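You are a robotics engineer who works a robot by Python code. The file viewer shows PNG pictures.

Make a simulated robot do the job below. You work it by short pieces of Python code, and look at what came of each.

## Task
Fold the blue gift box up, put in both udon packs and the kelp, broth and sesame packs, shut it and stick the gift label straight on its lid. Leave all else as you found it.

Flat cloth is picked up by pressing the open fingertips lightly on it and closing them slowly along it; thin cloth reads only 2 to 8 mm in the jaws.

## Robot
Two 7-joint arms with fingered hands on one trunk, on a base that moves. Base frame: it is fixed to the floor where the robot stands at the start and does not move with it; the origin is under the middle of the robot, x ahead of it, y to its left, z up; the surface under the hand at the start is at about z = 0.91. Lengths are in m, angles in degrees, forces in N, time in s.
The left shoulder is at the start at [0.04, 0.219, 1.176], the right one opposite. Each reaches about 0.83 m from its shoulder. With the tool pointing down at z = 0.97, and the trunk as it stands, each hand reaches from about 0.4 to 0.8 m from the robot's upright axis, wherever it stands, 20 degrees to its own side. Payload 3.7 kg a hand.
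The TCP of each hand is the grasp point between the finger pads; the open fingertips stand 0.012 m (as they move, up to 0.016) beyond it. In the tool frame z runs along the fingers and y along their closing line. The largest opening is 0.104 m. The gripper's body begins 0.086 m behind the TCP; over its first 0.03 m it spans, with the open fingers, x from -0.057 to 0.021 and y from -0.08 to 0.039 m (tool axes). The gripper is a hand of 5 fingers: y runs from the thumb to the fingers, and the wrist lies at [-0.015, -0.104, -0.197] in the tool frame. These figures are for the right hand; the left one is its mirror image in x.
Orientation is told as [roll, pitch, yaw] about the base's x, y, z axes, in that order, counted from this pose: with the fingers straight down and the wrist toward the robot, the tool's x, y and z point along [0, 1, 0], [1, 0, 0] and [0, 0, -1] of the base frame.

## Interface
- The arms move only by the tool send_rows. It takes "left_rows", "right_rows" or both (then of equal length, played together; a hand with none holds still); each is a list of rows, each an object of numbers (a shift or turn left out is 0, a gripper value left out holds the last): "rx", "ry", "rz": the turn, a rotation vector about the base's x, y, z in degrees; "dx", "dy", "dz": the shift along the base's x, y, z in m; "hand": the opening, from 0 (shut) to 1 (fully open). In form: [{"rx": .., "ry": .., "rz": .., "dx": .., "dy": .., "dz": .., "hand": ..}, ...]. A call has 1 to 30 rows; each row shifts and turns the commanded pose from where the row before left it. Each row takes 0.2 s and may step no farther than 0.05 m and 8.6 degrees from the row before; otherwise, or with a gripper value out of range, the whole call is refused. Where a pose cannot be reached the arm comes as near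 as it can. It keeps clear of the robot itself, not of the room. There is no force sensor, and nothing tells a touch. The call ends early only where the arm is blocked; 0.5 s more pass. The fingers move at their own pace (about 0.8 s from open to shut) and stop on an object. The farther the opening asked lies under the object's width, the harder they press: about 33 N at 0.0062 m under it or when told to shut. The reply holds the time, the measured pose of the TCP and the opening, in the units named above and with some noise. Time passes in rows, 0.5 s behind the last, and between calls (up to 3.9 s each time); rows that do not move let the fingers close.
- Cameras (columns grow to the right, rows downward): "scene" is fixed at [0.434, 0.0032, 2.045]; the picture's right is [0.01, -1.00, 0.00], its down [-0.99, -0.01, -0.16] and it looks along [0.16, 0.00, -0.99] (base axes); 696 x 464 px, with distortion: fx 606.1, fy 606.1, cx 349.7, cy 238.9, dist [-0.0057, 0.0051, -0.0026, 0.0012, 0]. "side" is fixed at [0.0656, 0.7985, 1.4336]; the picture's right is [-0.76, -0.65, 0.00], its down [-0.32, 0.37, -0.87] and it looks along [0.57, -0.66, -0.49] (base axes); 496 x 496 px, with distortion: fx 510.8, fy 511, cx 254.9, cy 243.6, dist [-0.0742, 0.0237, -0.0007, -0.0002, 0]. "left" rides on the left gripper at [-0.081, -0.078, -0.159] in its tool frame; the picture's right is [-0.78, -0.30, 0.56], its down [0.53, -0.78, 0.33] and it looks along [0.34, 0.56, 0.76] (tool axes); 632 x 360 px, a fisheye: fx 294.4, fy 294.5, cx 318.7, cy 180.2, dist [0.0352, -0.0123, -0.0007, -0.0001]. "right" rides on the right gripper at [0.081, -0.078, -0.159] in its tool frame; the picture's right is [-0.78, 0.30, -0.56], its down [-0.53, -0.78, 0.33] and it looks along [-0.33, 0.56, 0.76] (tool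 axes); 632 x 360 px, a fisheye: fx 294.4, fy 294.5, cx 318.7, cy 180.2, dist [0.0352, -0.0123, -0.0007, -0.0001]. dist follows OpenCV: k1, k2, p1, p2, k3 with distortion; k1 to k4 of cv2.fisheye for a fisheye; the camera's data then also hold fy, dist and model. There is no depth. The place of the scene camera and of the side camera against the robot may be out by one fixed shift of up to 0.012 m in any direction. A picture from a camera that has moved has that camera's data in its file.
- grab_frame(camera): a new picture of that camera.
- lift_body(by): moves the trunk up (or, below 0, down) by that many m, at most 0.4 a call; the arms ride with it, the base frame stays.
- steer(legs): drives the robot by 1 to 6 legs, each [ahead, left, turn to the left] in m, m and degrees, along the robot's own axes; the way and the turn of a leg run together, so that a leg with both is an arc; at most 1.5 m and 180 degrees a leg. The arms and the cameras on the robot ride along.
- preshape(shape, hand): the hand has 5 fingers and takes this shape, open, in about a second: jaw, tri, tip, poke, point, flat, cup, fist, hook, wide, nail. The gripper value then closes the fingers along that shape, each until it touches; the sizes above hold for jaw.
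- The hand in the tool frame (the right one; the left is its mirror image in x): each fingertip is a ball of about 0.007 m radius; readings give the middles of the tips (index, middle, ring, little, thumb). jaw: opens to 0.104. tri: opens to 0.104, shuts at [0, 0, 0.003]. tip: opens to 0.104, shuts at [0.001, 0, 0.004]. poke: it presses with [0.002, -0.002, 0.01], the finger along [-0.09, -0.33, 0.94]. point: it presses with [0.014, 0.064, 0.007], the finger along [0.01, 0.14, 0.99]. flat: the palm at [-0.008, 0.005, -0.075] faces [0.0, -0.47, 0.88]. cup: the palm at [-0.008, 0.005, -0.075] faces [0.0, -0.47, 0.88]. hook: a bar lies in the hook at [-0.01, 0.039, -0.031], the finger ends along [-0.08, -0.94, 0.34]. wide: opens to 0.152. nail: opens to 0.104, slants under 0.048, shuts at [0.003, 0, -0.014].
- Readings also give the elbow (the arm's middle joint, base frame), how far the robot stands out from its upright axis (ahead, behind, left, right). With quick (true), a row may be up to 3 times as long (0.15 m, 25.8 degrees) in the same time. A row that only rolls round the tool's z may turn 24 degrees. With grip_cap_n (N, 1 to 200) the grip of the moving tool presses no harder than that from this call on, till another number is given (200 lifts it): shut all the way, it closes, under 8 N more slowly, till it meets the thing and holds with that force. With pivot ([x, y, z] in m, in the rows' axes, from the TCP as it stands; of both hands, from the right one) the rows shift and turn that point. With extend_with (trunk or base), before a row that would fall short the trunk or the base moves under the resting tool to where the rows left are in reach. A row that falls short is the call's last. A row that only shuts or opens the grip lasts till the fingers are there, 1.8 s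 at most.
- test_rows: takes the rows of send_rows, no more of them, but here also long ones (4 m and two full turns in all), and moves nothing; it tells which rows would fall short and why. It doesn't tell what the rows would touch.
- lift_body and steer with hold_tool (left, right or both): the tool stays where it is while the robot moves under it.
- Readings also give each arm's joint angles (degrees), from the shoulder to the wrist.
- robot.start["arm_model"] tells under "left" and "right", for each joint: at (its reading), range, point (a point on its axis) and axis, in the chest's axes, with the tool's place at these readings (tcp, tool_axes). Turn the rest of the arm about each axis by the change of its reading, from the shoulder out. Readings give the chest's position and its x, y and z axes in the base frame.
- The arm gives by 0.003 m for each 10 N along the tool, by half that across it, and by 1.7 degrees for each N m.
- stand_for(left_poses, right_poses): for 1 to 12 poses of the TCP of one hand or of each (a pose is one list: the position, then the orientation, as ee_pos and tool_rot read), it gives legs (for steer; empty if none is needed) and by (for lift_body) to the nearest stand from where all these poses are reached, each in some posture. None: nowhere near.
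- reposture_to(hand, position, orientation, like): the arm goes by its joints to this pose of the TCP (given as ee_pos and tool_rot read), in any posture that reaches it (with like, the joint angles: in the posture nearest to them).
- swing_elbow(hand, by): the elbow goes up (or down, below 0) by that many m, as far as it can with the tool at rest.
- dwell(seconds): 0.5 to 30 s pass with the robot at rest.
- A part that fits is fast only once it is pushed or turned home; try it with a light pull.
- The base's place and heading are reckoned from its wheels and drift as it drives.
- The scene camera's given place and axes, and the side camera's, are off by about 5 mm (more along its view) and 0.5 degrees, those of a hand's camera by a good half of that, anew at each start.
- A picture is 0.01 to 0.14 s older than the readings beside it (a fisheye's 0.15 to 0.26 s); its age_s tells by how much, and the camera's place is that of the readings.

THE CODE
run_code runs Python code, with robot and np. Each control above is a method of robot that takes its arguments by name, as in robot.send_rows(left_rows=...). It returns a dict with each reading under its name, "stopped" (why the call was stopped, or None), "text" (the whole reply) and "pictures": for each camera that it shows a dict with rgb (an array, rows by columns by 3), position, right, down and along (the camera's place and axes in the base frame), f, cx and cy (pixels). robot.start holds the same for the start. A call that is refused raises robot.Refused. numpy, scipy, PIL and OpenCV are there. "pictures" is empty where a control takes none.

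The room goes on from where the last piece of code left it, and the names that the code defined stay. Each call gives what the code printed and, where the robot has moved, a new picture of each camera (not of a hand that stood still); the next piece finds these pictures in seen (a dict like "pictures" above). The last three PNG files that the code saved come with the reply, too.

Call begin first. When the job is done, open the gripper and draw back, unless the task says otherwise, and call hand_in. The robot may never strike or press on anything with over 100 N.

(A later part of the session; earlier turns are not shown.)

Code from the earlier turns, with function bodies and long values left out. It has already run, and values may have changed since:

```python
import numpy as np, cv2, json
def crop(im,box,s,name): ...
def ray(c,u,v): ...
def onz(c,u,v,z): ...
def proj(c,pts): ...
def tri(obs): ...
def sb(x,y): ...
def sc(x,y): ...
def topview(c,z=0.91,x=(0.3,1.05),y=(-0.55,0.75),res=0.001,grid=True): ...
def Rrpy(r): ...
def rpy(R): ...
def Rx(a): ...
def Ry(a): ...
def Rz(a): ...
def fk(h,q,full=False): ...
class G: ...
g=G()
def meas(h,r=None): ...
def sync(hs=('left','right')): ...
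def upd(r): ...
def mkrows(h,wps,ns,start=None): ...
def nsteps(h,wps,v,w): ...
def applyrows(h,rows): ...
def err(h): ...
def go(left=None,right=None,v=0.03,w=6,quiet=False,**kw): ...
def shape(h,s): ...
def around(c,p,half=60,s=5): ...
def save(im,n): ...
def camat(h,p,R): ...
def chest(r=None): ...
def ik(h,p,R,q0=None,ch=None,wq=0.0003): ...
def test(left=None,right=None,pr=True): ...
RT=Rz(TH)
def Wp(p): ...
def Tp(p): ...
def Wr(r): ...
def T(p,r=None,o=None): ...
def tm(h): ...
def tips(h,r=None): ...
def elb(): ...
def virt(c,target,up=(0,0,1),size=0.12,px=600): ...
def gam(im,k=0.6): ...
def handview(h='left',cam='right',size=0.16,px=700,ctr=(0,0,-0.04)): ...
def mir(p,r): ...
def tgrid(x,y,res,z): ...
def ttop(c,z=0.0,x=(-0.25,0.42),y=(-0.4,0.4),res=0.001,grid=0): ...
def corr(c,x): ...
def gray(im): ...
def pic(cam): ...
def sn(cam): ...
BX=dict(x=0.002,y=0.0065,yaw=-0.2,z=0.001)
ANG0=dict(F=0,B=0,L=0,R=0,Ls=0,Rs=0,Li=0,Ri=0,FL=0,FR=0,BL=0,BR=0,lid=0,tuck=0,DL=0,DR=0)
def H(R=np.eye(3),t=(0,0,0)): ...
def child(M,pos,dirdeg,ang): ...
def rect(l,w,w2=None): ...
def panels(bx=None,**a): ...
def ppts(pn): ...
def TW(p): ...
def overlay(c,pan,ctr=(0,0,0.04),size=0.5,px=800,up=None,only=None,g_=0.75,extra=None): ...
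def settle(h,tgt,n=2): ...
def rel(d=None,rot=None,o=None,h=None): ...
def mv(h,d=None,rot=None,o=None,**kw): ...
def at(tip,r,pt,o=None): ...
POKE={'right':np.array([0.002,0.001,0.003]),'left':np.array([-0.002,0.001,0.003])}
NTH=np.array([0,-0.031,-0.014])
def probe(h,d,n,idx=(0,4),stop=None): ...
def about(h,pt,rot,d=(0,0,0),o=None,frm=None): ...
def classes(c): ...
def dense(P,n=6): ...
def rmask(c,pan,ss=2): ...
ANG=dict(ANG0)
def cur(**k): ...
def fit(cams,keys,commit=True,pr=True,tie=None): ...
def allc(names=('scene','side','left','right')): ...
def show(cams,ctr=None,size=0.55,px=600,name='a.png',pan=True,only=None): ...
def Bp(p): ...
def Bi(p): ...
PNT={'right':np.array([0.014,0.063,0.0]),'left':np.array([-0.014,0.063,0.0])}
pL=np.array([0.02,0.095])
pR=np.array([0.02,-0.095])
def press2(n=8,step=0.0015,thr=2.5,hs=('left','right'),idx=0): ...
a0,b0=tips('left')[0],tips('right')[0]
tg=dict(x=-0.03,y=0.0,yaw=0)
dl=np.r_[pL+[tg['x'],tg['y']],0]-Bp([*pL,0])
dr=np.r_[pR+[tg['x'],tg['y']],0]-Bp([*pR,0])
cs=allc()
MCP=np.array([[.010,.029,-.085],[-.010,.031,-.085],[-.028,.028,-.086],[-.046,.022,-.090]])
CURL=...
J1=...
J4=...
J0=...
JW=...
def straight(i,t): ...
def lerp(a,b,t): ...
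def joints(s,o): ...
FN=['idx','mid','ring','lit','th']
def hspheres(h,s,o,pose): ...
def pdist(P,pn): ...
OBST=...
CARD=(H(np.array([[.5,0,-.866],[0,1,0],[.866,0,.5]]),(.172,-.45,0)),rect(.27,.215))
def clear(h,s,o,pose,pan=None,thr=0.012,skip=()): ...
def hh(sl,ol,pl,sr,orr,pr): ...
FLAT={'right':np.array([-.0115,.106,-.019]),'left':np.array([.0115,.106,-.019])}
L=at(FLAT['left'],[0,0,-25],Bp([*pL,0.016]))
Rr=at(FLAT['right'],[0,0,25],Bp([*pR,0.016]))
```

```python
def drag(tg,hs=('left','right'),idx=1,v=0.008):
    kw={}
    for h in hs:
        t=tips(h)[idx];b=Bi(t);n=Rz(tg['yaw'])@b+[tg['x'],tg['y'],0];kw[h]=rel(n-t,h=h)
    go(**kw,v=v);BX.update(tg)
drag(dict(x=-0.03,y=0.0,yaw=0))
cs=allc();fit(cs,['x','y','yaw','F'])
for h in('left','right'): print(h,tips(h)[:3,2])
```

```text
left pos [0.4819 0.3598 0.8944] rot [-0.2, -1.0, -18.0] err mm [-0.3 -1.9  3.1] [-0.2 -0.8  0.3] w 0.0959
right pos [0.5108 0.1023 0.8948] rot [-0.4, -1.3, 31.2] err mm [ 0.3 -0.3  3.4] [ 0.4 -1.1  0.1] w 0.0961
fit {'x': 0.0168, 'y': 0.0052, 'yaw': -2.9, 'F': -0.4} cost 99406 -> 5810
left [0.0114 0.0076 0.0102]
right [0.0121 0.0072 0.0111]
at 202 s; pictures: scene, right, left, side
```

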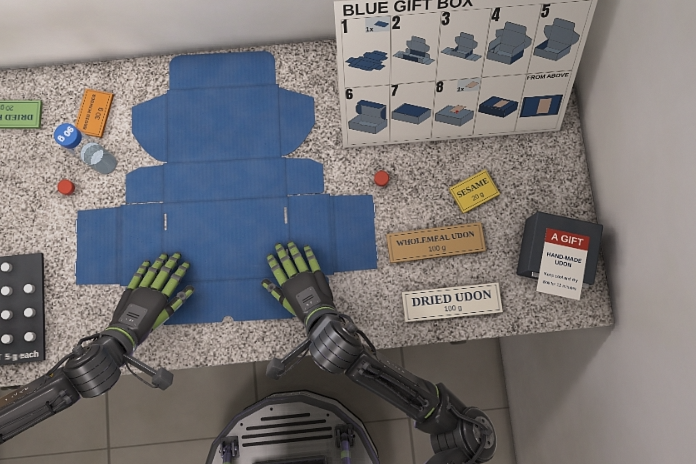

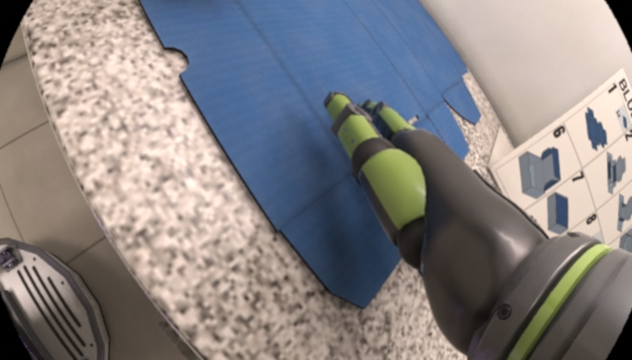

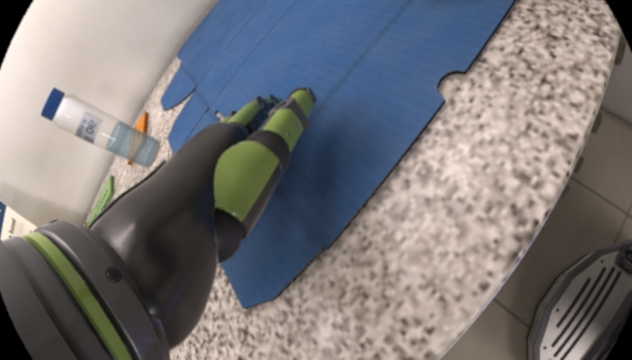

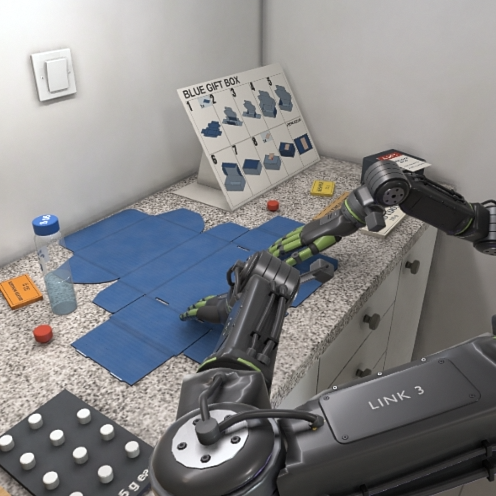

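```python
ANG['F']=0
go(left=rel([0,0,0.05],h='left'),right=rel([0,0,0.04],h='right'),quiet=True)
shape('left','nail')
L=at(NTH,[0,-4,-3],Bp([-0.166,0.04,0.03]),0.45);Rr=at(FLAT['right'],[0,3,75],Bp([0.02,0.04,0.025]))
print(hh('nail',.45,L,'flat',1,Rr),clear('right','flat',1,Rr,cur()))
go(left=L,right=Rr,quiet=True);settle('left',L);settle('right',Rr)
def down_to(h,idx,z,extra,v=0.008):
    t=tips(h)[idx][2]
    mv(h,[0,0,z+0.003-t],v=v,quiet=True)
    for i in range(4):
        t=tips(h)[idx][2]
        if t<z+0.0008:break
        mv(h,[0,0,max(-0.003,min(-0.0008,z-t))],quiet=True)
        if abs(tips(h)[idx][2]-t)<0.0003 and t<z+0.002:break
    if extra: mv(h,[0,0,-extra],quiet=True)
    print(h,'down',tips(h)[idx],(err(h)[0]@RT).round(1))
down_to('right',1,0.0088,0.009)
down_to('left',4,0.008,0.0005)
def th(h='left',i=4): return Bi(tips(h)[i])
for i in range(8):
    mv('left',[0.0015,0,0],quiet=True);print(th(),(err('left')[0]@RT).round(1))
    if th()[0]>-0.1592:break
```

```text
(35, 'idx1', 'th3') {}
right down [0.0385 0.0468 0.0082] [-0.9 -1.5  5. ]
left down [-0.1491  0.0522  0.0082] [-3.4 -2.7  1.6]
[-0.1659  0.0384  0.0089] [-3.2 -3.   2.4]
[-0.1646  0.0388  0.0073] [-3.3 -2.6  0.8]
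[-0.1635  0.0374  0.0083] [-3.9 -3.9  2.4]
[-0.162   0.0393  0.007 ] [-3.8 -2.1  1.1]
[-0.1616  0.0391  0.0079] [-4.3 -2.5  1.6]
[-0.1603  0.0389  0.0086] [-4.5 -2.8  2.2]
[-0.159   0.0387  0.0092] [-4.8 -3.2  2.8]
at 217 s; pictures: scene, right, left, side
```

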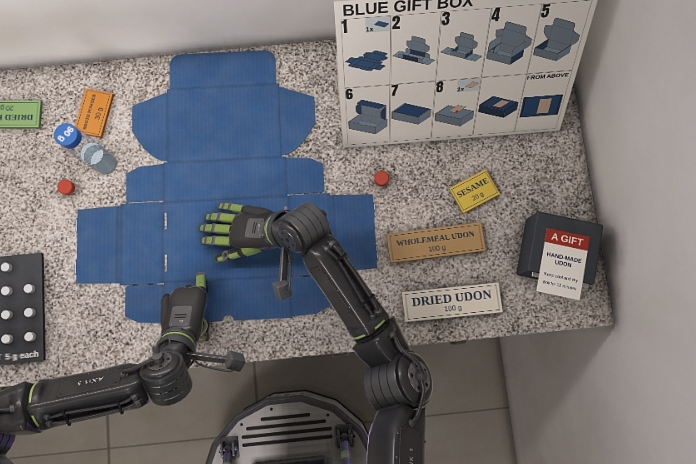

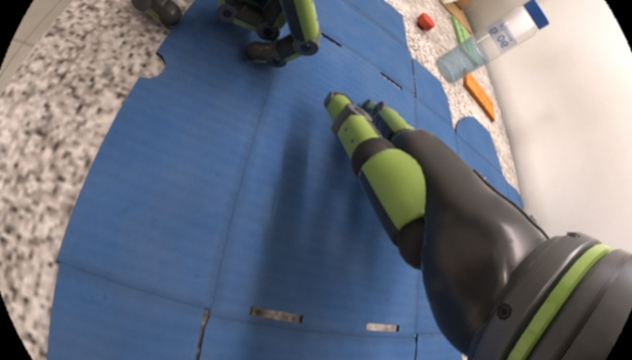

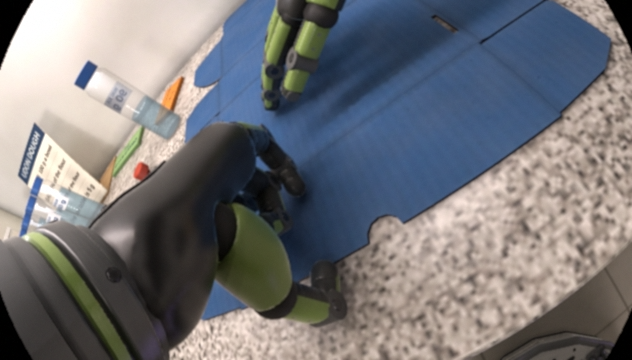

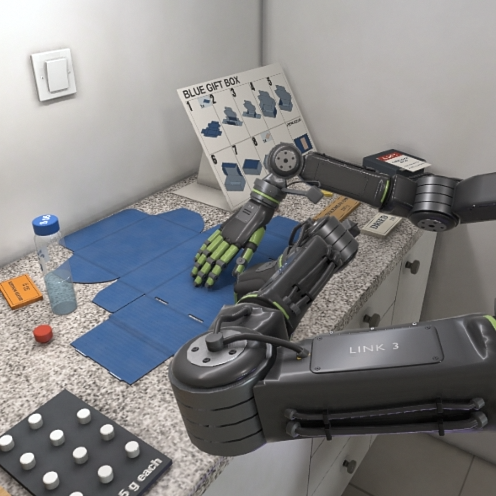

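```python
ims=[]
def snapL(ctr):
    a=overlay(pic('right'),None,ctr=ctr,size=0.07,px=300);b=overlay(pic('left'),None,ctr=ctr,size=0.07,px=300);ims.append(np.vstack([a,b]))
ctr=Bp([-0.153,0.03,0.008])
snapL(ctr)
for d in([0.002,0,-0.0005],[0.001,0,0.003],[0.001,0,0.003],[0.001,0,0.003]):
    mv('left',d,quiet=True);print(th(),(err('left')[0]@RT).round(1));snapL(ctr)
cs=allc();fit(cs,['x','y','yaw','F'])
save(np.hstack(ims),'a.png')
```

```text
[-0.1566  0.038   0.0094] [-4.9 -3.8  3.1]
[-0.1539  0.0395  0.0087] [-4.2 -2.8  0. ]
[-0.1533  0.0401  0.0115] [-4.5 -2.  -0.2]
[-0.1523  0.0402  0.014 ] [-4.5 -2.  -0.8]
fit {'x': 0.0224, 'y': 0.0046, 'yaw': -3.3, 'F': 5.0} cost 15150 -> 8040
at 220 s; pictures: scene, left, side, a.png
```

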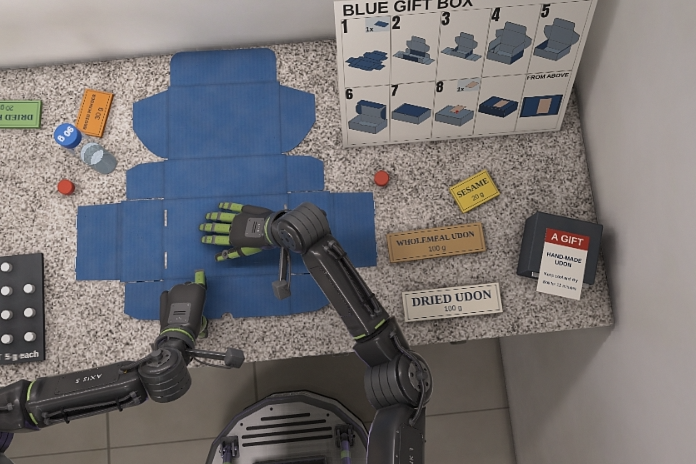

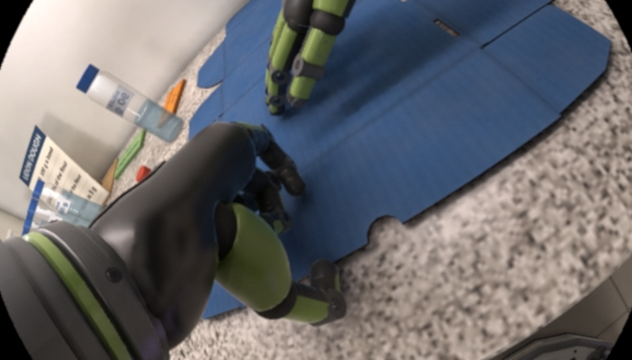

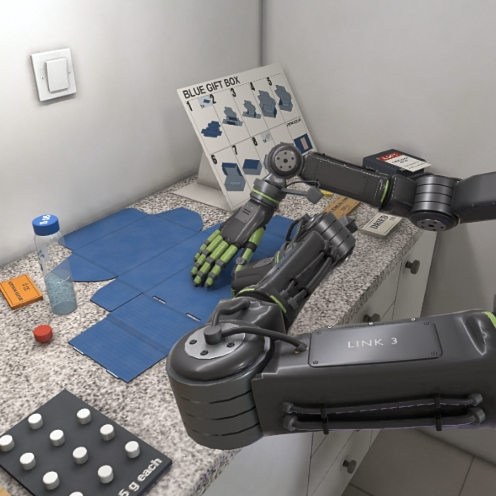

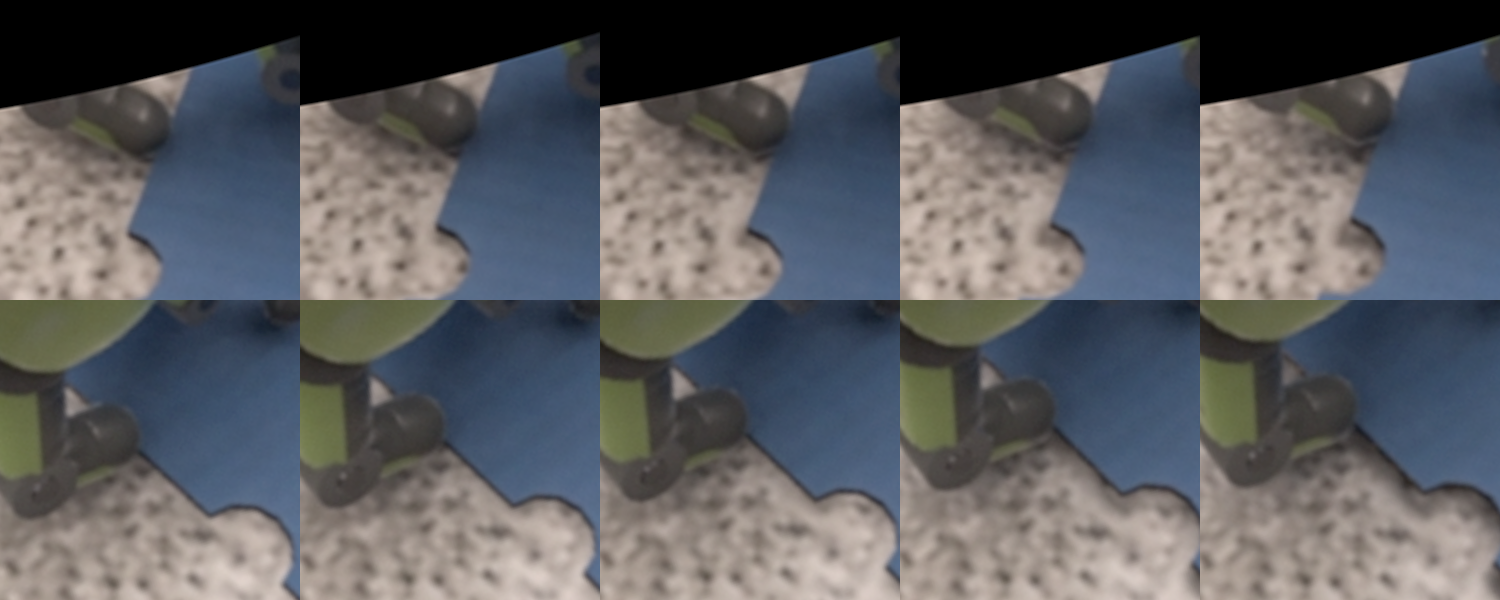

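```python
ims=[]
F=5.
for i in range(6):
    F2=F+3.3;d=0.076*np.array([np.cos(np.radians(F))-np.cos(np.radians(F2))+0.004,0,np.sin(np.radians(F2))-np.sin(np.radians(F))]);F=F2
    mv('left',Rz(BX['yaw'])@d,quiet=True);print(round(F,1),th(),(err('left')[0]@RT).round(1))
    if i%2: snapL(tips('left')[4]+[0.005,-0.01,-0.005])
ANG['F']=F
cs=allc();fit(cs,['x','y','yaw','F','B','lid','tuck'])
save(np.hstack(ims),'a.png')
```

```text
8.3 [-0.1588  0.0386  0.0183] [-5.9 -2.8 -0.7]
11.6 [-0.1555  0.0393  0.0211] [-3.6 -2.2 -2.1]
14.9 [-0.1518  0.0391  0.0285] [-1.7 -2.3  0.8]
18.2 [-0.1527  0.0399  0.032 ] [-2.8 -1.4  0.1]
21.5 [-0.15    0.039   0.0382] [-1.8 -2.3  2.2]
24.8 [-0.1485  0.0384  0.0405] [-2.4 -2.9  0.5]
fit {'x': 0.0235, 'y': 0.0043, 'yaw': -3.4, 'F': 0.8, 'B': 0.0, 'lid': 0.0, 'tuck': 0.0} cost 20178 -> 9313
at 223 s; pictures: scene, left, side, a.png
```

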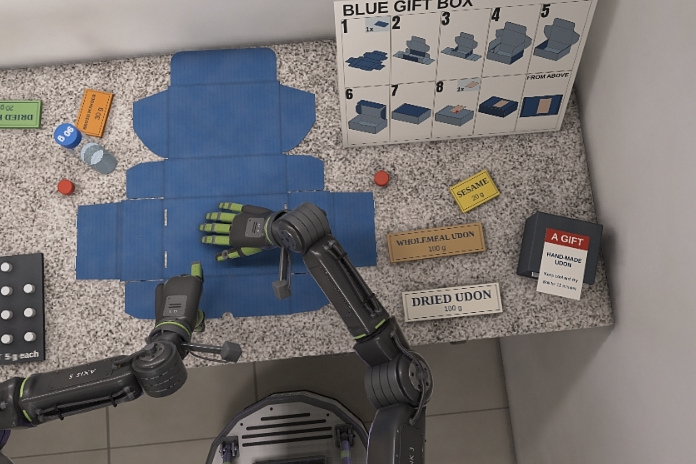

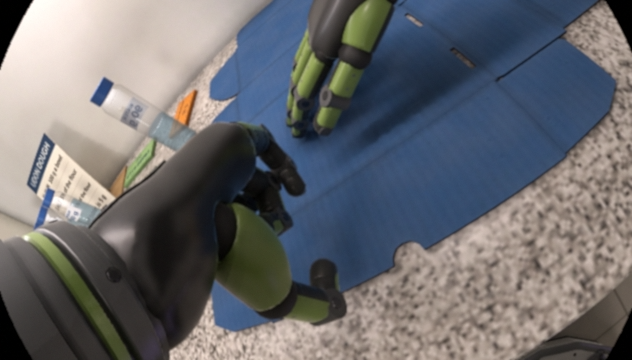

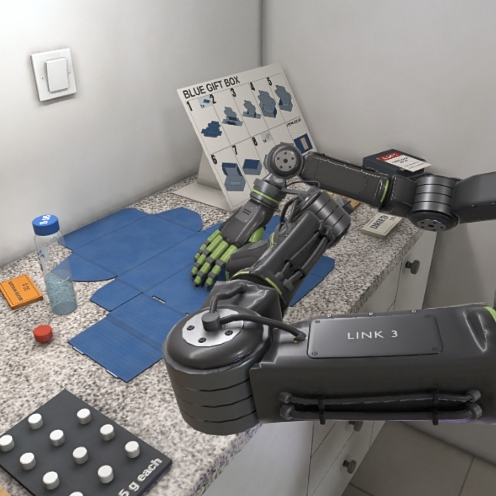

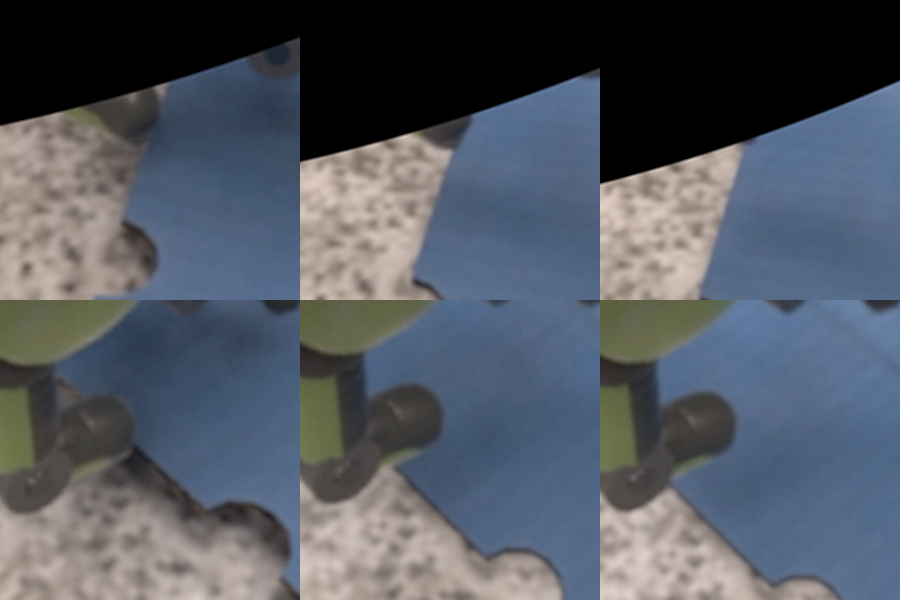

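```python
ANG.update(ANG0)
go(left=rel([-0.02,0.03,0.0],h='left'),right=rel([0,0,0.05],h='right'),quiet=True)
L=at(NTH,[0,-4,-15],Bp([-0.168,0.07,0.025]),0.45);Rr=at(NTH,[0,-8,25],Bp([-0.168,-0.09,0.05]))
print(hh('nail',.45,L,'nail',.45,Rr))
go(left=L,right=[T([-0.04,-0.1,0.08],[0,-5,45]),Rr][1],quiet=True)
shape('right','nail');mv('right',o=0.45,quiet=True)
Rr=at(NTH,[0,-8,25],Bp([-0.166,-0.09,0.02]));go(right=Rr,quiet=True);settle('left',L);settle('right',Rr)
down_to('left',4,0.008,0.0005);down_to('right',4,0.0085,0.0)
for i in range(8):
    mv('left',[0.002,0,0],quiet=True);print(th(),(err('left')[0]@RT).round(1))
    if th()[0]>-0.1575:break
print(th('right'))
cs=allc();fit(cs,['x','y','yaw','F'])
print(th(),th('right'))
```

```text
(6, 'cam', 'cam')
left down [-0.1415  0.0833  0.0069] [-1.5 -1.6  0.4]
right down [-0.1491 -0.0762  0.0088] [-1.4 -0.7  1.4]
[-0.1683  0.0696  0.0062] [-2.9 -1.6  0.6]
[-0.1658  0.0691  0.0066] [-1.5 -1.5  0.9]
[-0.1648  0.0689  0.0094] [-2.9 -2.5  3.7]
[-0.1627  0.0685  0.0069] [-2.8 -3.   1.2]
[-0.161   0.0698  0.0063] [-3.1 -1.7  0.6]
[-0.1604  0.0687  0.0088] [-3.6 -2.8  3.2]
[-0.1603  0.0695  0.0076] [-5.5 -2.   1.9]
[-0.1611  0.0692  0.0082] [-7.  -2.   1.9]
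[-0.169  -0.0898  0.0101]
fit {'x': 0.0262, 'y': 0.0039, 'yaw': -3.4, 'F': 0.0} cost 6969 -> 5512
[-0.1639  0.0694  0.0082] [-0.1718 -0.0896  0.0101]
at 240 s; pictures: scene, right, left, side
```

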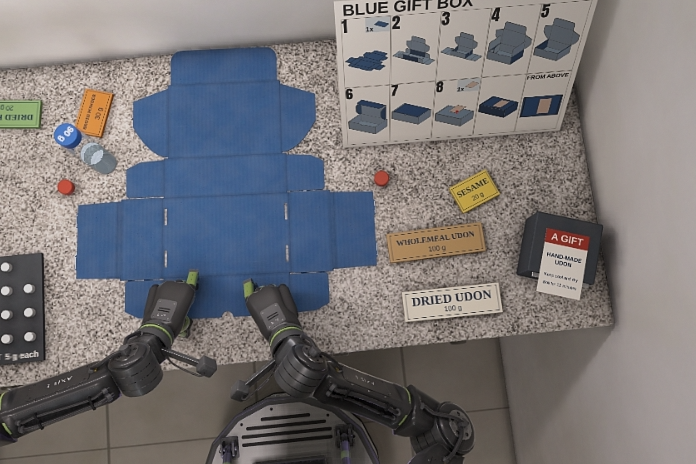

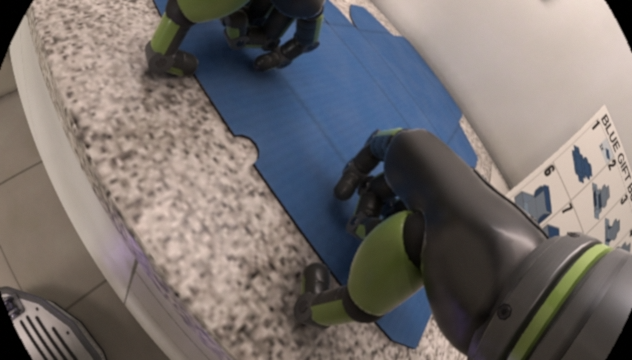

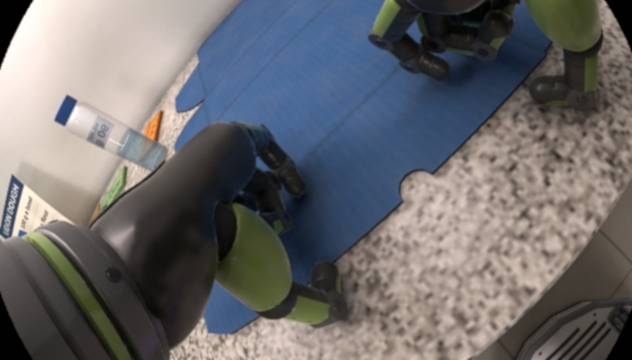

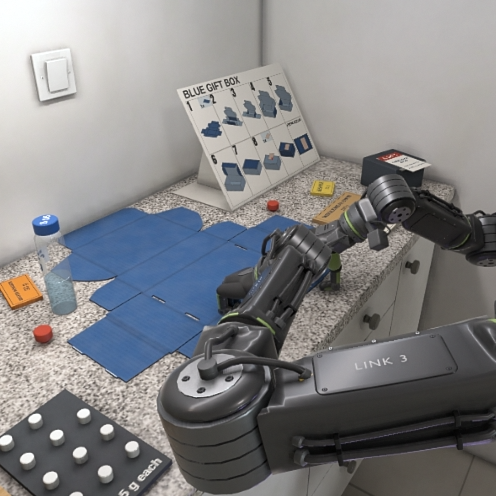

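```python
mv('right',[0.005,0,-0.002],quiet=True);print(th('right'))
def seq(h,steps):
    out=[];p,R=g.cmd[h]
    for s in steps:
        p=p+RT@np.array(s,float);out.append((p,R,None))
    return out
go(left=seq('left',[[0,0,0.004],[0,0,0.004],[0.0005,0,0.004],[0,0,0],[0,0,0],[0,0,0],[0,0,0]]),right=seq('right',[[0,0,0],[0,0,0],[0,0,0],[0,0,0],[0.005,0,0],[0.005,0,0],[0.004,0,0]]))
print(th(),th('right'))
ANG['F']=9
cs=allc();fit(cs,['x','y','yaw','F'])
save(np.hstack([overlay(cs[2],None,ctr=Bp([-0.153,-0.05,0.008]),size=0.16,px=600),overlay(cs[3],None,ctr=Bp([-0.153,-0.05,0.008]),size=0.16,px=600)]),'a.png')
```

```text
[-0.1655 -0.089   0.0092]
left pos [0.4966 0.3046 0.915 ] rot [-0.1, -3.2, -8.7] err mm [-8.1 -5.2 -0.7] [0.4 0.5 0. ] w 0.0453
right pos [0.5092 0.1692 0.9082] rot [0.0, -8.0, 31.1] err mm [-4.6 -1.1  3.1] [-0.2 -0.  -0. ] w 0.0475
[-0.1614  0.0666  0.0188] [-0.1579 -0.0885  0.0075]
fit {'x': 0.0265, 'y': 0.0022, 'yaw': -3.0, 'F': 9.0} cost 5034 -> 4717
at 244 s; pictures: scene, right, left, side, a.png
```

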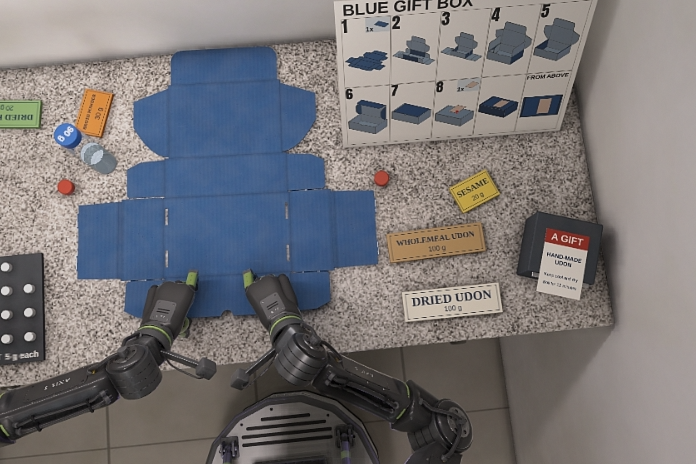

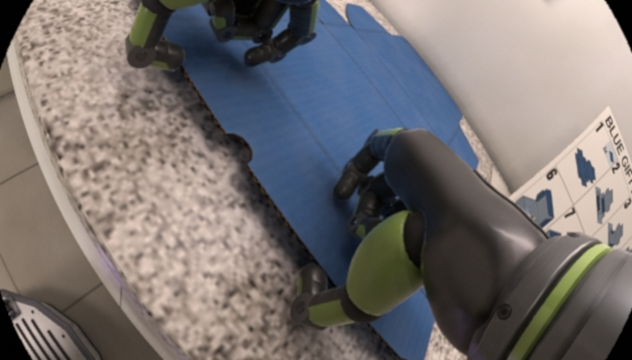

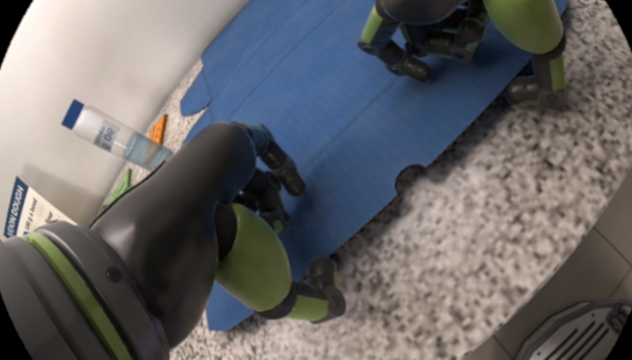

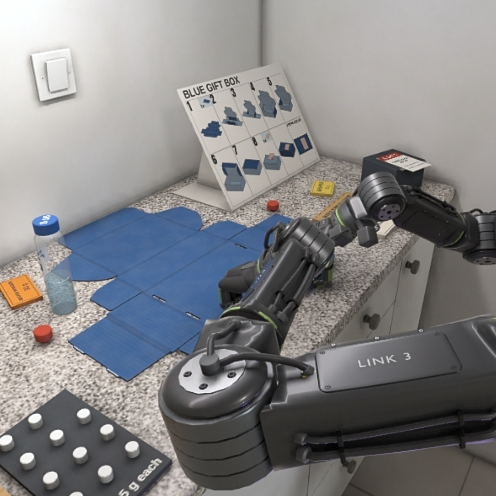

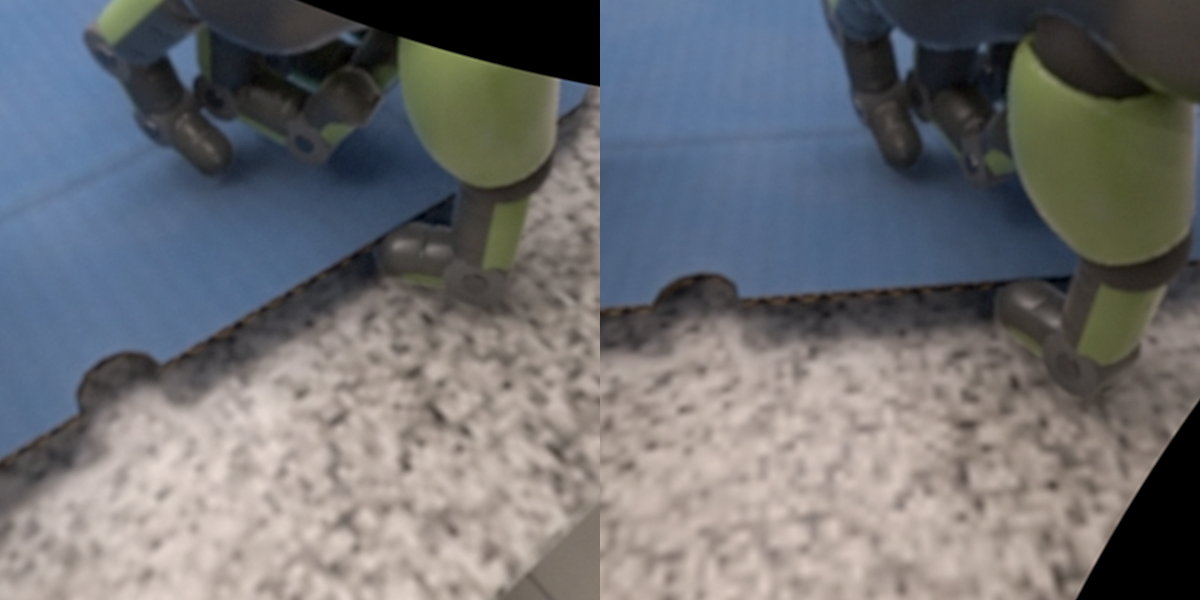

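```python
go(left=seq('left',[[0.0003,0,0.003],[0.0003,0,0.003],[0,0,0],[0,0,0],[0,0,0],[0,0,0]]),right=seq('right',[[0,0,0],[0,0,0.0005],[0.002,0,0],[0.005,0,0.0005],[0.005,0,0.001],[0.004,0,0.002]]))
print(th(),th('right'),Bi(tips('right')[0]))
mv('left',[-0.012,0,0.002],v=0.004,quiet=True)
ANG['F']=14
cs=allc();fit(cs,['x','y','yaw','F'])
save(np.hstack([overlay(cs[2],None,ctr=Bp([-0.153,-0.05,0.008]),size=0.16,px=600),overlay(cs[3],None,ctr=Bp([-0.153,-0.05,0.008]),size=0.16,px=600)]),'a.png')
```

```text
left pos [0.499  0.3051 0.9236] rot [-0.1, -3.7, -8.9] err mm [-6.3 -4.7  1.9] [ 0.3  0.1 -0.2] w 0.0469
right pos [0.5229 0.1686 0.9093] rot [-0.2, -8.1, 31.0] err mm [-6.8 -3.5  0.2] [-0.3 -0.2 -0.2] w 0.0475
[-0.1595  0.0709  0.0262] [-0.1445 -0.0877  0.008 ] [-0.0882 -0.0592  0.0183]
fit {'x': 0.0265, 'y': 0.0002, 'yaw': -2.7, 'F': 14.0} cost 4865 -> 4654
at 247 s; pictures: scene, right, left, side, a.png
```

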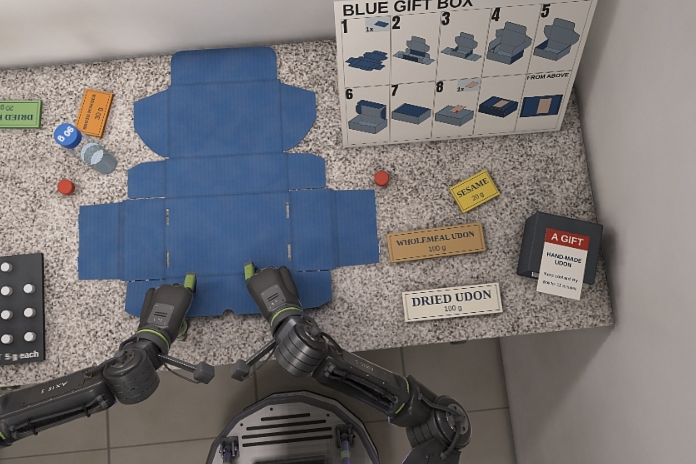

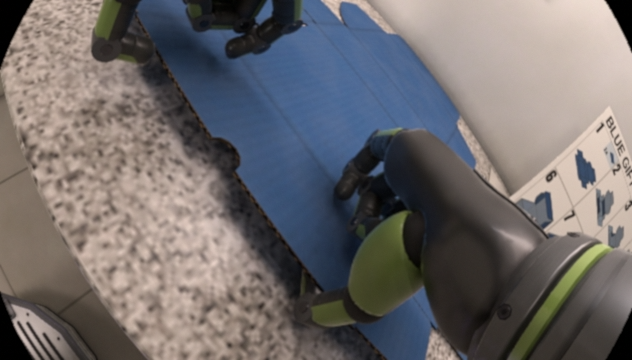

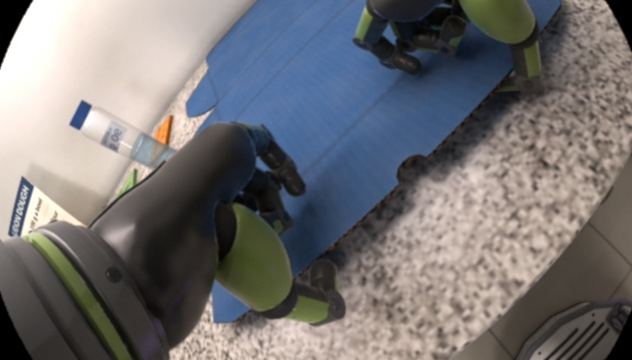

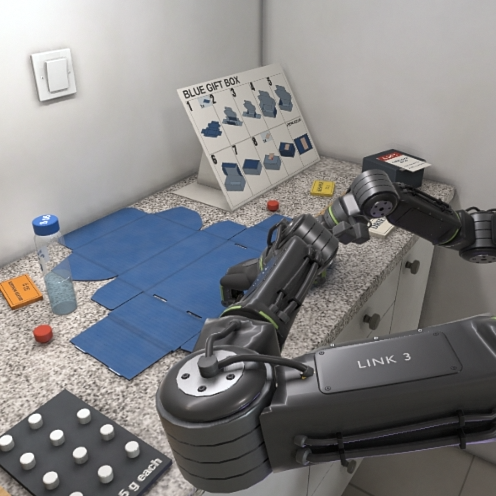

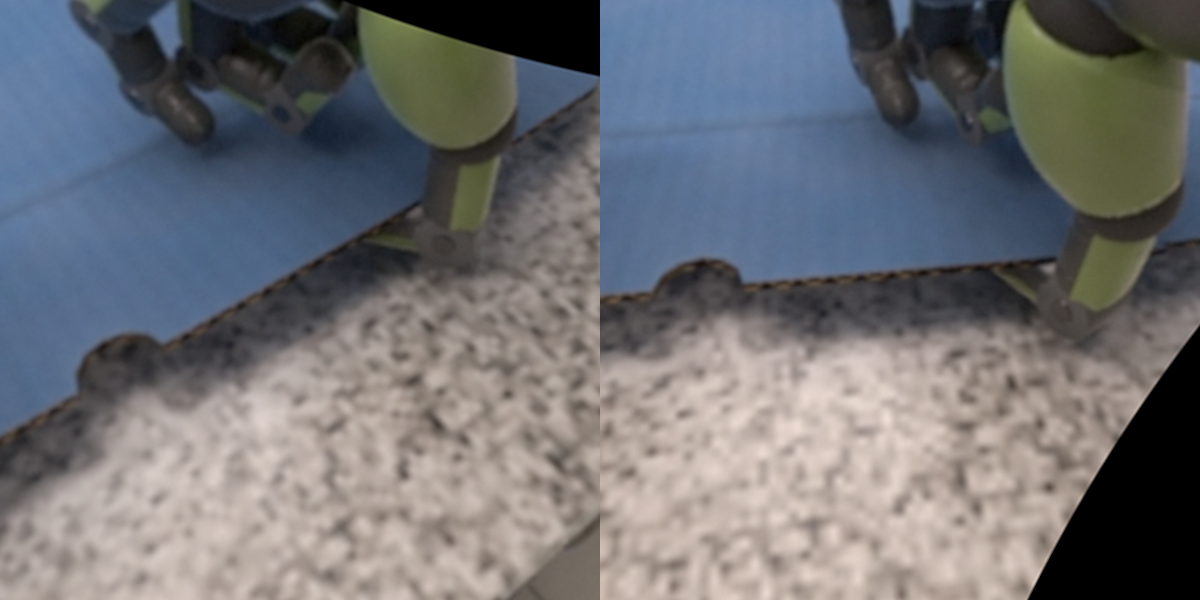

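```python
go(left=[rel([-0.005,0.01,0.05],h='left'),T([-0.03,0.13,0.09],[0,-10,-50])],quiet=True)
shape('left','poke')
L=at(POKE['left'],[0,-20,-75],Bp([0.035,0.065,0.025]));go(left=L,quiet=True);settle('left',L)
down_to('left',0,0.009,0.004)
def rad(a): return np.radians(a)
def fpt(F,y,r=0.066,off=0.0085):
    return Bp([-0.077-r*np.cos(rad(F))-off*np.sin(rad(F)),y,0.001+r*np.sin(rad(F))-off*np.cos(rad(F))])
OFF={'left':np.zeros(3),'right':np.zeros(3)}
def arcF(a,b,y=-0.085,rot=[0,-8,25],h='right',st=8):
    n=int(max(1,np.ceil(abs(b-a)/st)))
    return [at(NTH,rot,fpt(F,y)+[0.002,0.001,-0.001]) for F in np.linspace(a,b,n+1)[1:]]
Fc=14
for Ft in(60,90):
    go(right=arcF(Fc,Ft),quiet=True);ANG['F']=Ft;cs=allc();fit(cs,['x','y','yaw','F'])
    go(right=arcF(Ft,18),quiet=True);Fc=18;ANG['F']=Ft*0.6;cs=allc();fit(cs,['x','y','yaw','F']);print('t',g.last['t'])
show(cs)
```

```text
left down [0.0652 0.0629 0.0089] [-1.1 -1.3  5.3]
fit {'x': 0.0259, 'y': -0.0001, 'yaw': -2.4, 'F': 49.1} cost 9416 -> 6878
fit {'x': 0.0269, 'y': 0.0005, 'yaw': -2.7, 'F': 24.0} cost 18460 -> 7566
t 260.0
fit {'x': 0.0258, 'y': 0.0, 'yaw': -2.6, 'F': 90.0} cost 7554 -> 6248
fit {'x': 0.0252, 'y': 0.0004, 'yaw': -2.6, 'F': 38.5} cost 13888 -> 8079
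t 264.7
at 265 s; pictures: scene, right, left, side, a.png
```

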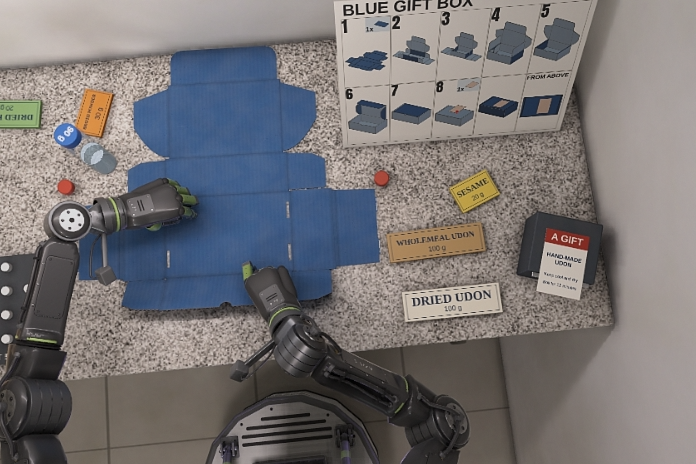

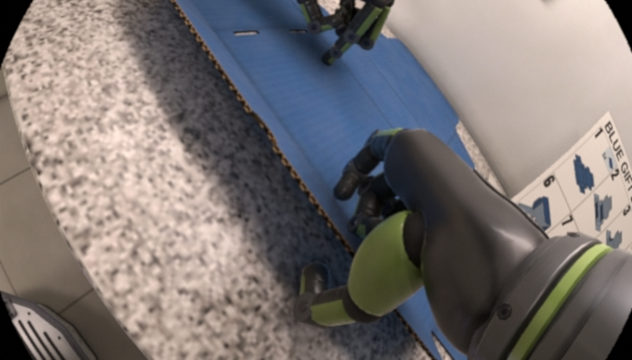

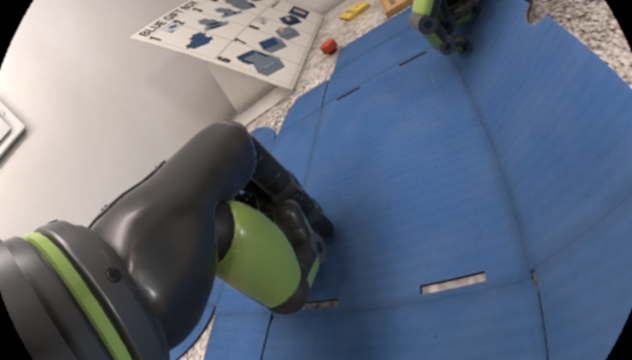

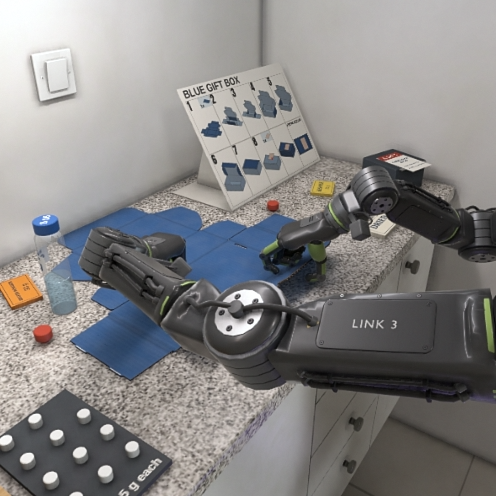

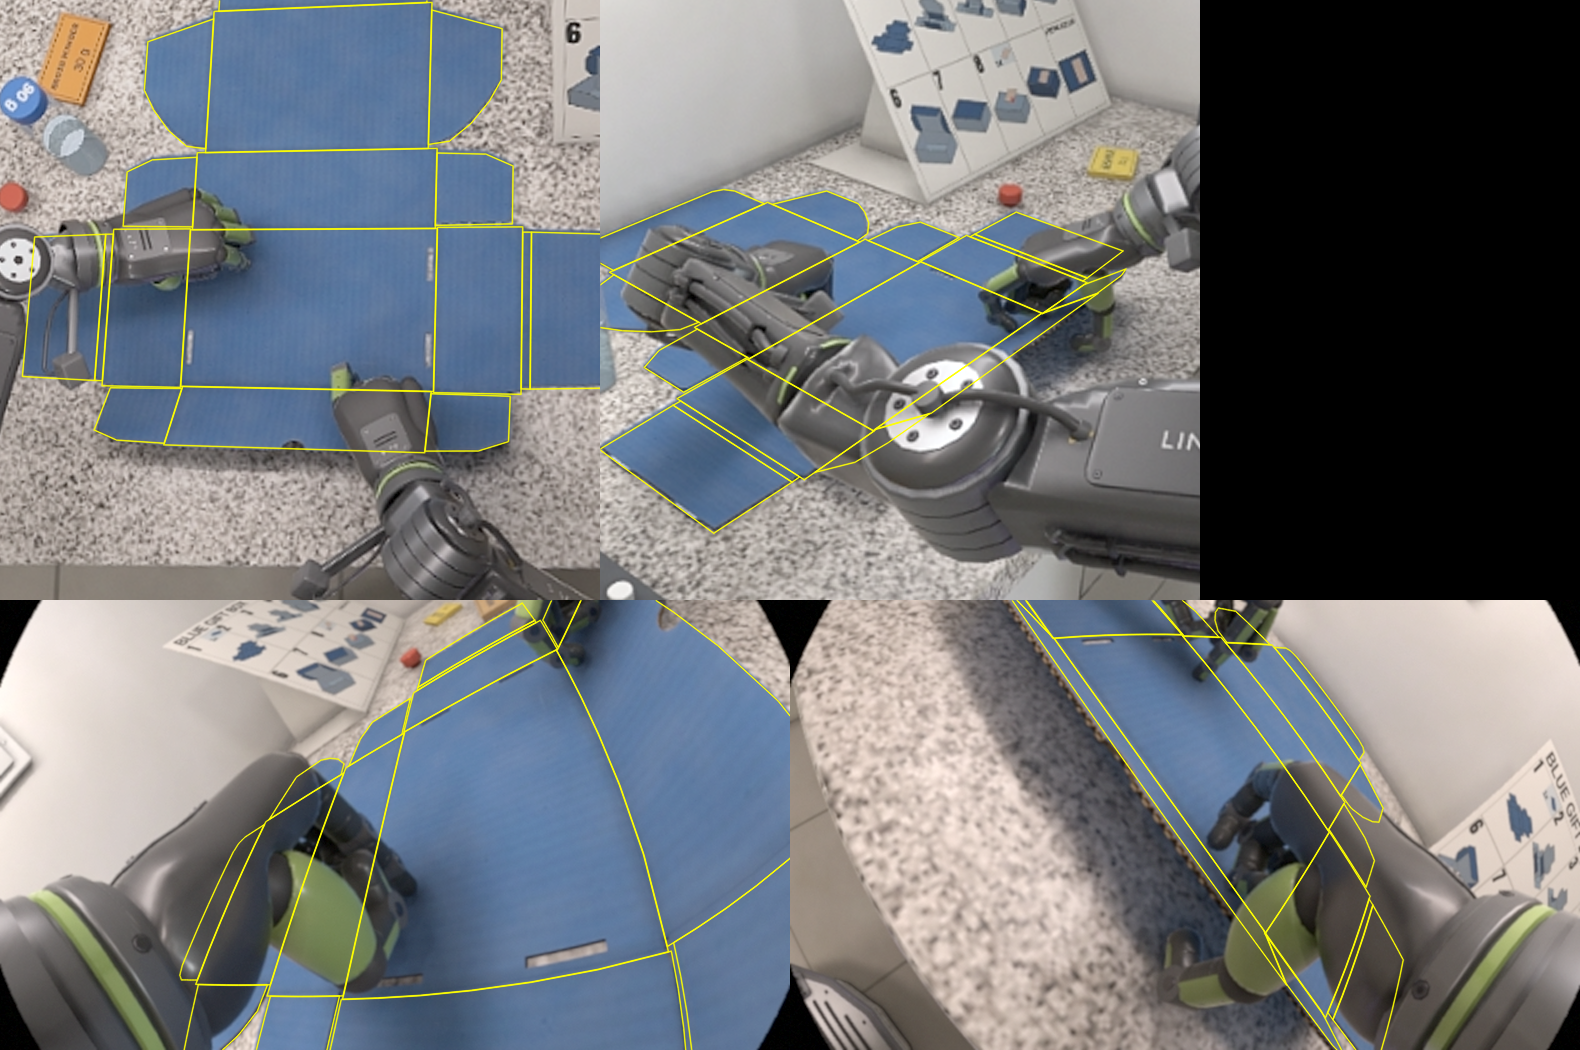

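```python
print(clear('right','nail',.45,meas('right'),cur()))
def arcF(a,b,y=-0.085,rot=[0,-8,25],h='right',st=8,r=0.066):
    n=int(max(1,np.ceil(abs(b-a)/st)))
    return [at(NTH,rot,fpt(F,y,r)+[0.002,0.001,-0.001]) for F in np.linspace(a,b,n+1)[1:]]
go(right=arcF(18,90),quiet=True)
go(right=arcF(90,40,r=0.073,rot=[0,-25,25]),quiet=True)
ANG['F']=50;cs=allc();fit(cs,['x','y','yaw','F']);print('t',g.last['t'],clear('right','nail',.45,meas('right'),cur()))
upd(robot.dwell(seconds=8));cs=allc();fit(cs,['F'])
go(right=arcF(40,125,r=0.068,rot=[0,-15,25]),quiet=True);ANG['F']=125;cs=allc();fit(cs,['x','y','yaw','F'])
go(right=arcF(125,60,r=0.073,rot=[0,-25,25]),quiet=True)
ANG['F']=80;cs=allc();fit(cs,['x','y','yaw','F']);print('t',g.last['t'],clear('right','nail',.45,meas('right'),cur()))
show(cs)
```

```text
{'F': 'mid2:0 mid3:0 idx3:4', 'table': 'th3:7 th2:11'}
fit {'x': 0.0285, 'y': 0.0005, 'yaw': -2.6, 'F': 52.7} cost 7819 -> 6051
t 269.3 {'F': 'mid3:5 mid2:5'}
fit {'F': 49.2} cost 6770 -> 6442
fit {'x': 0.0279, 'y': 0.0005, 'yaw': -2.5, 'F': 127.9} cost 6322 -> 5861
fit {'x': 0.0345, 'y': -0.0005, 'yaw': -2.5, 'F': 80.0} cost 12289 -> 8210
t 282.7 {'F': 'mid3:9 mid2:9 idx3:10'}
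at 283 s; pictures: scene, right, side, a.png
```

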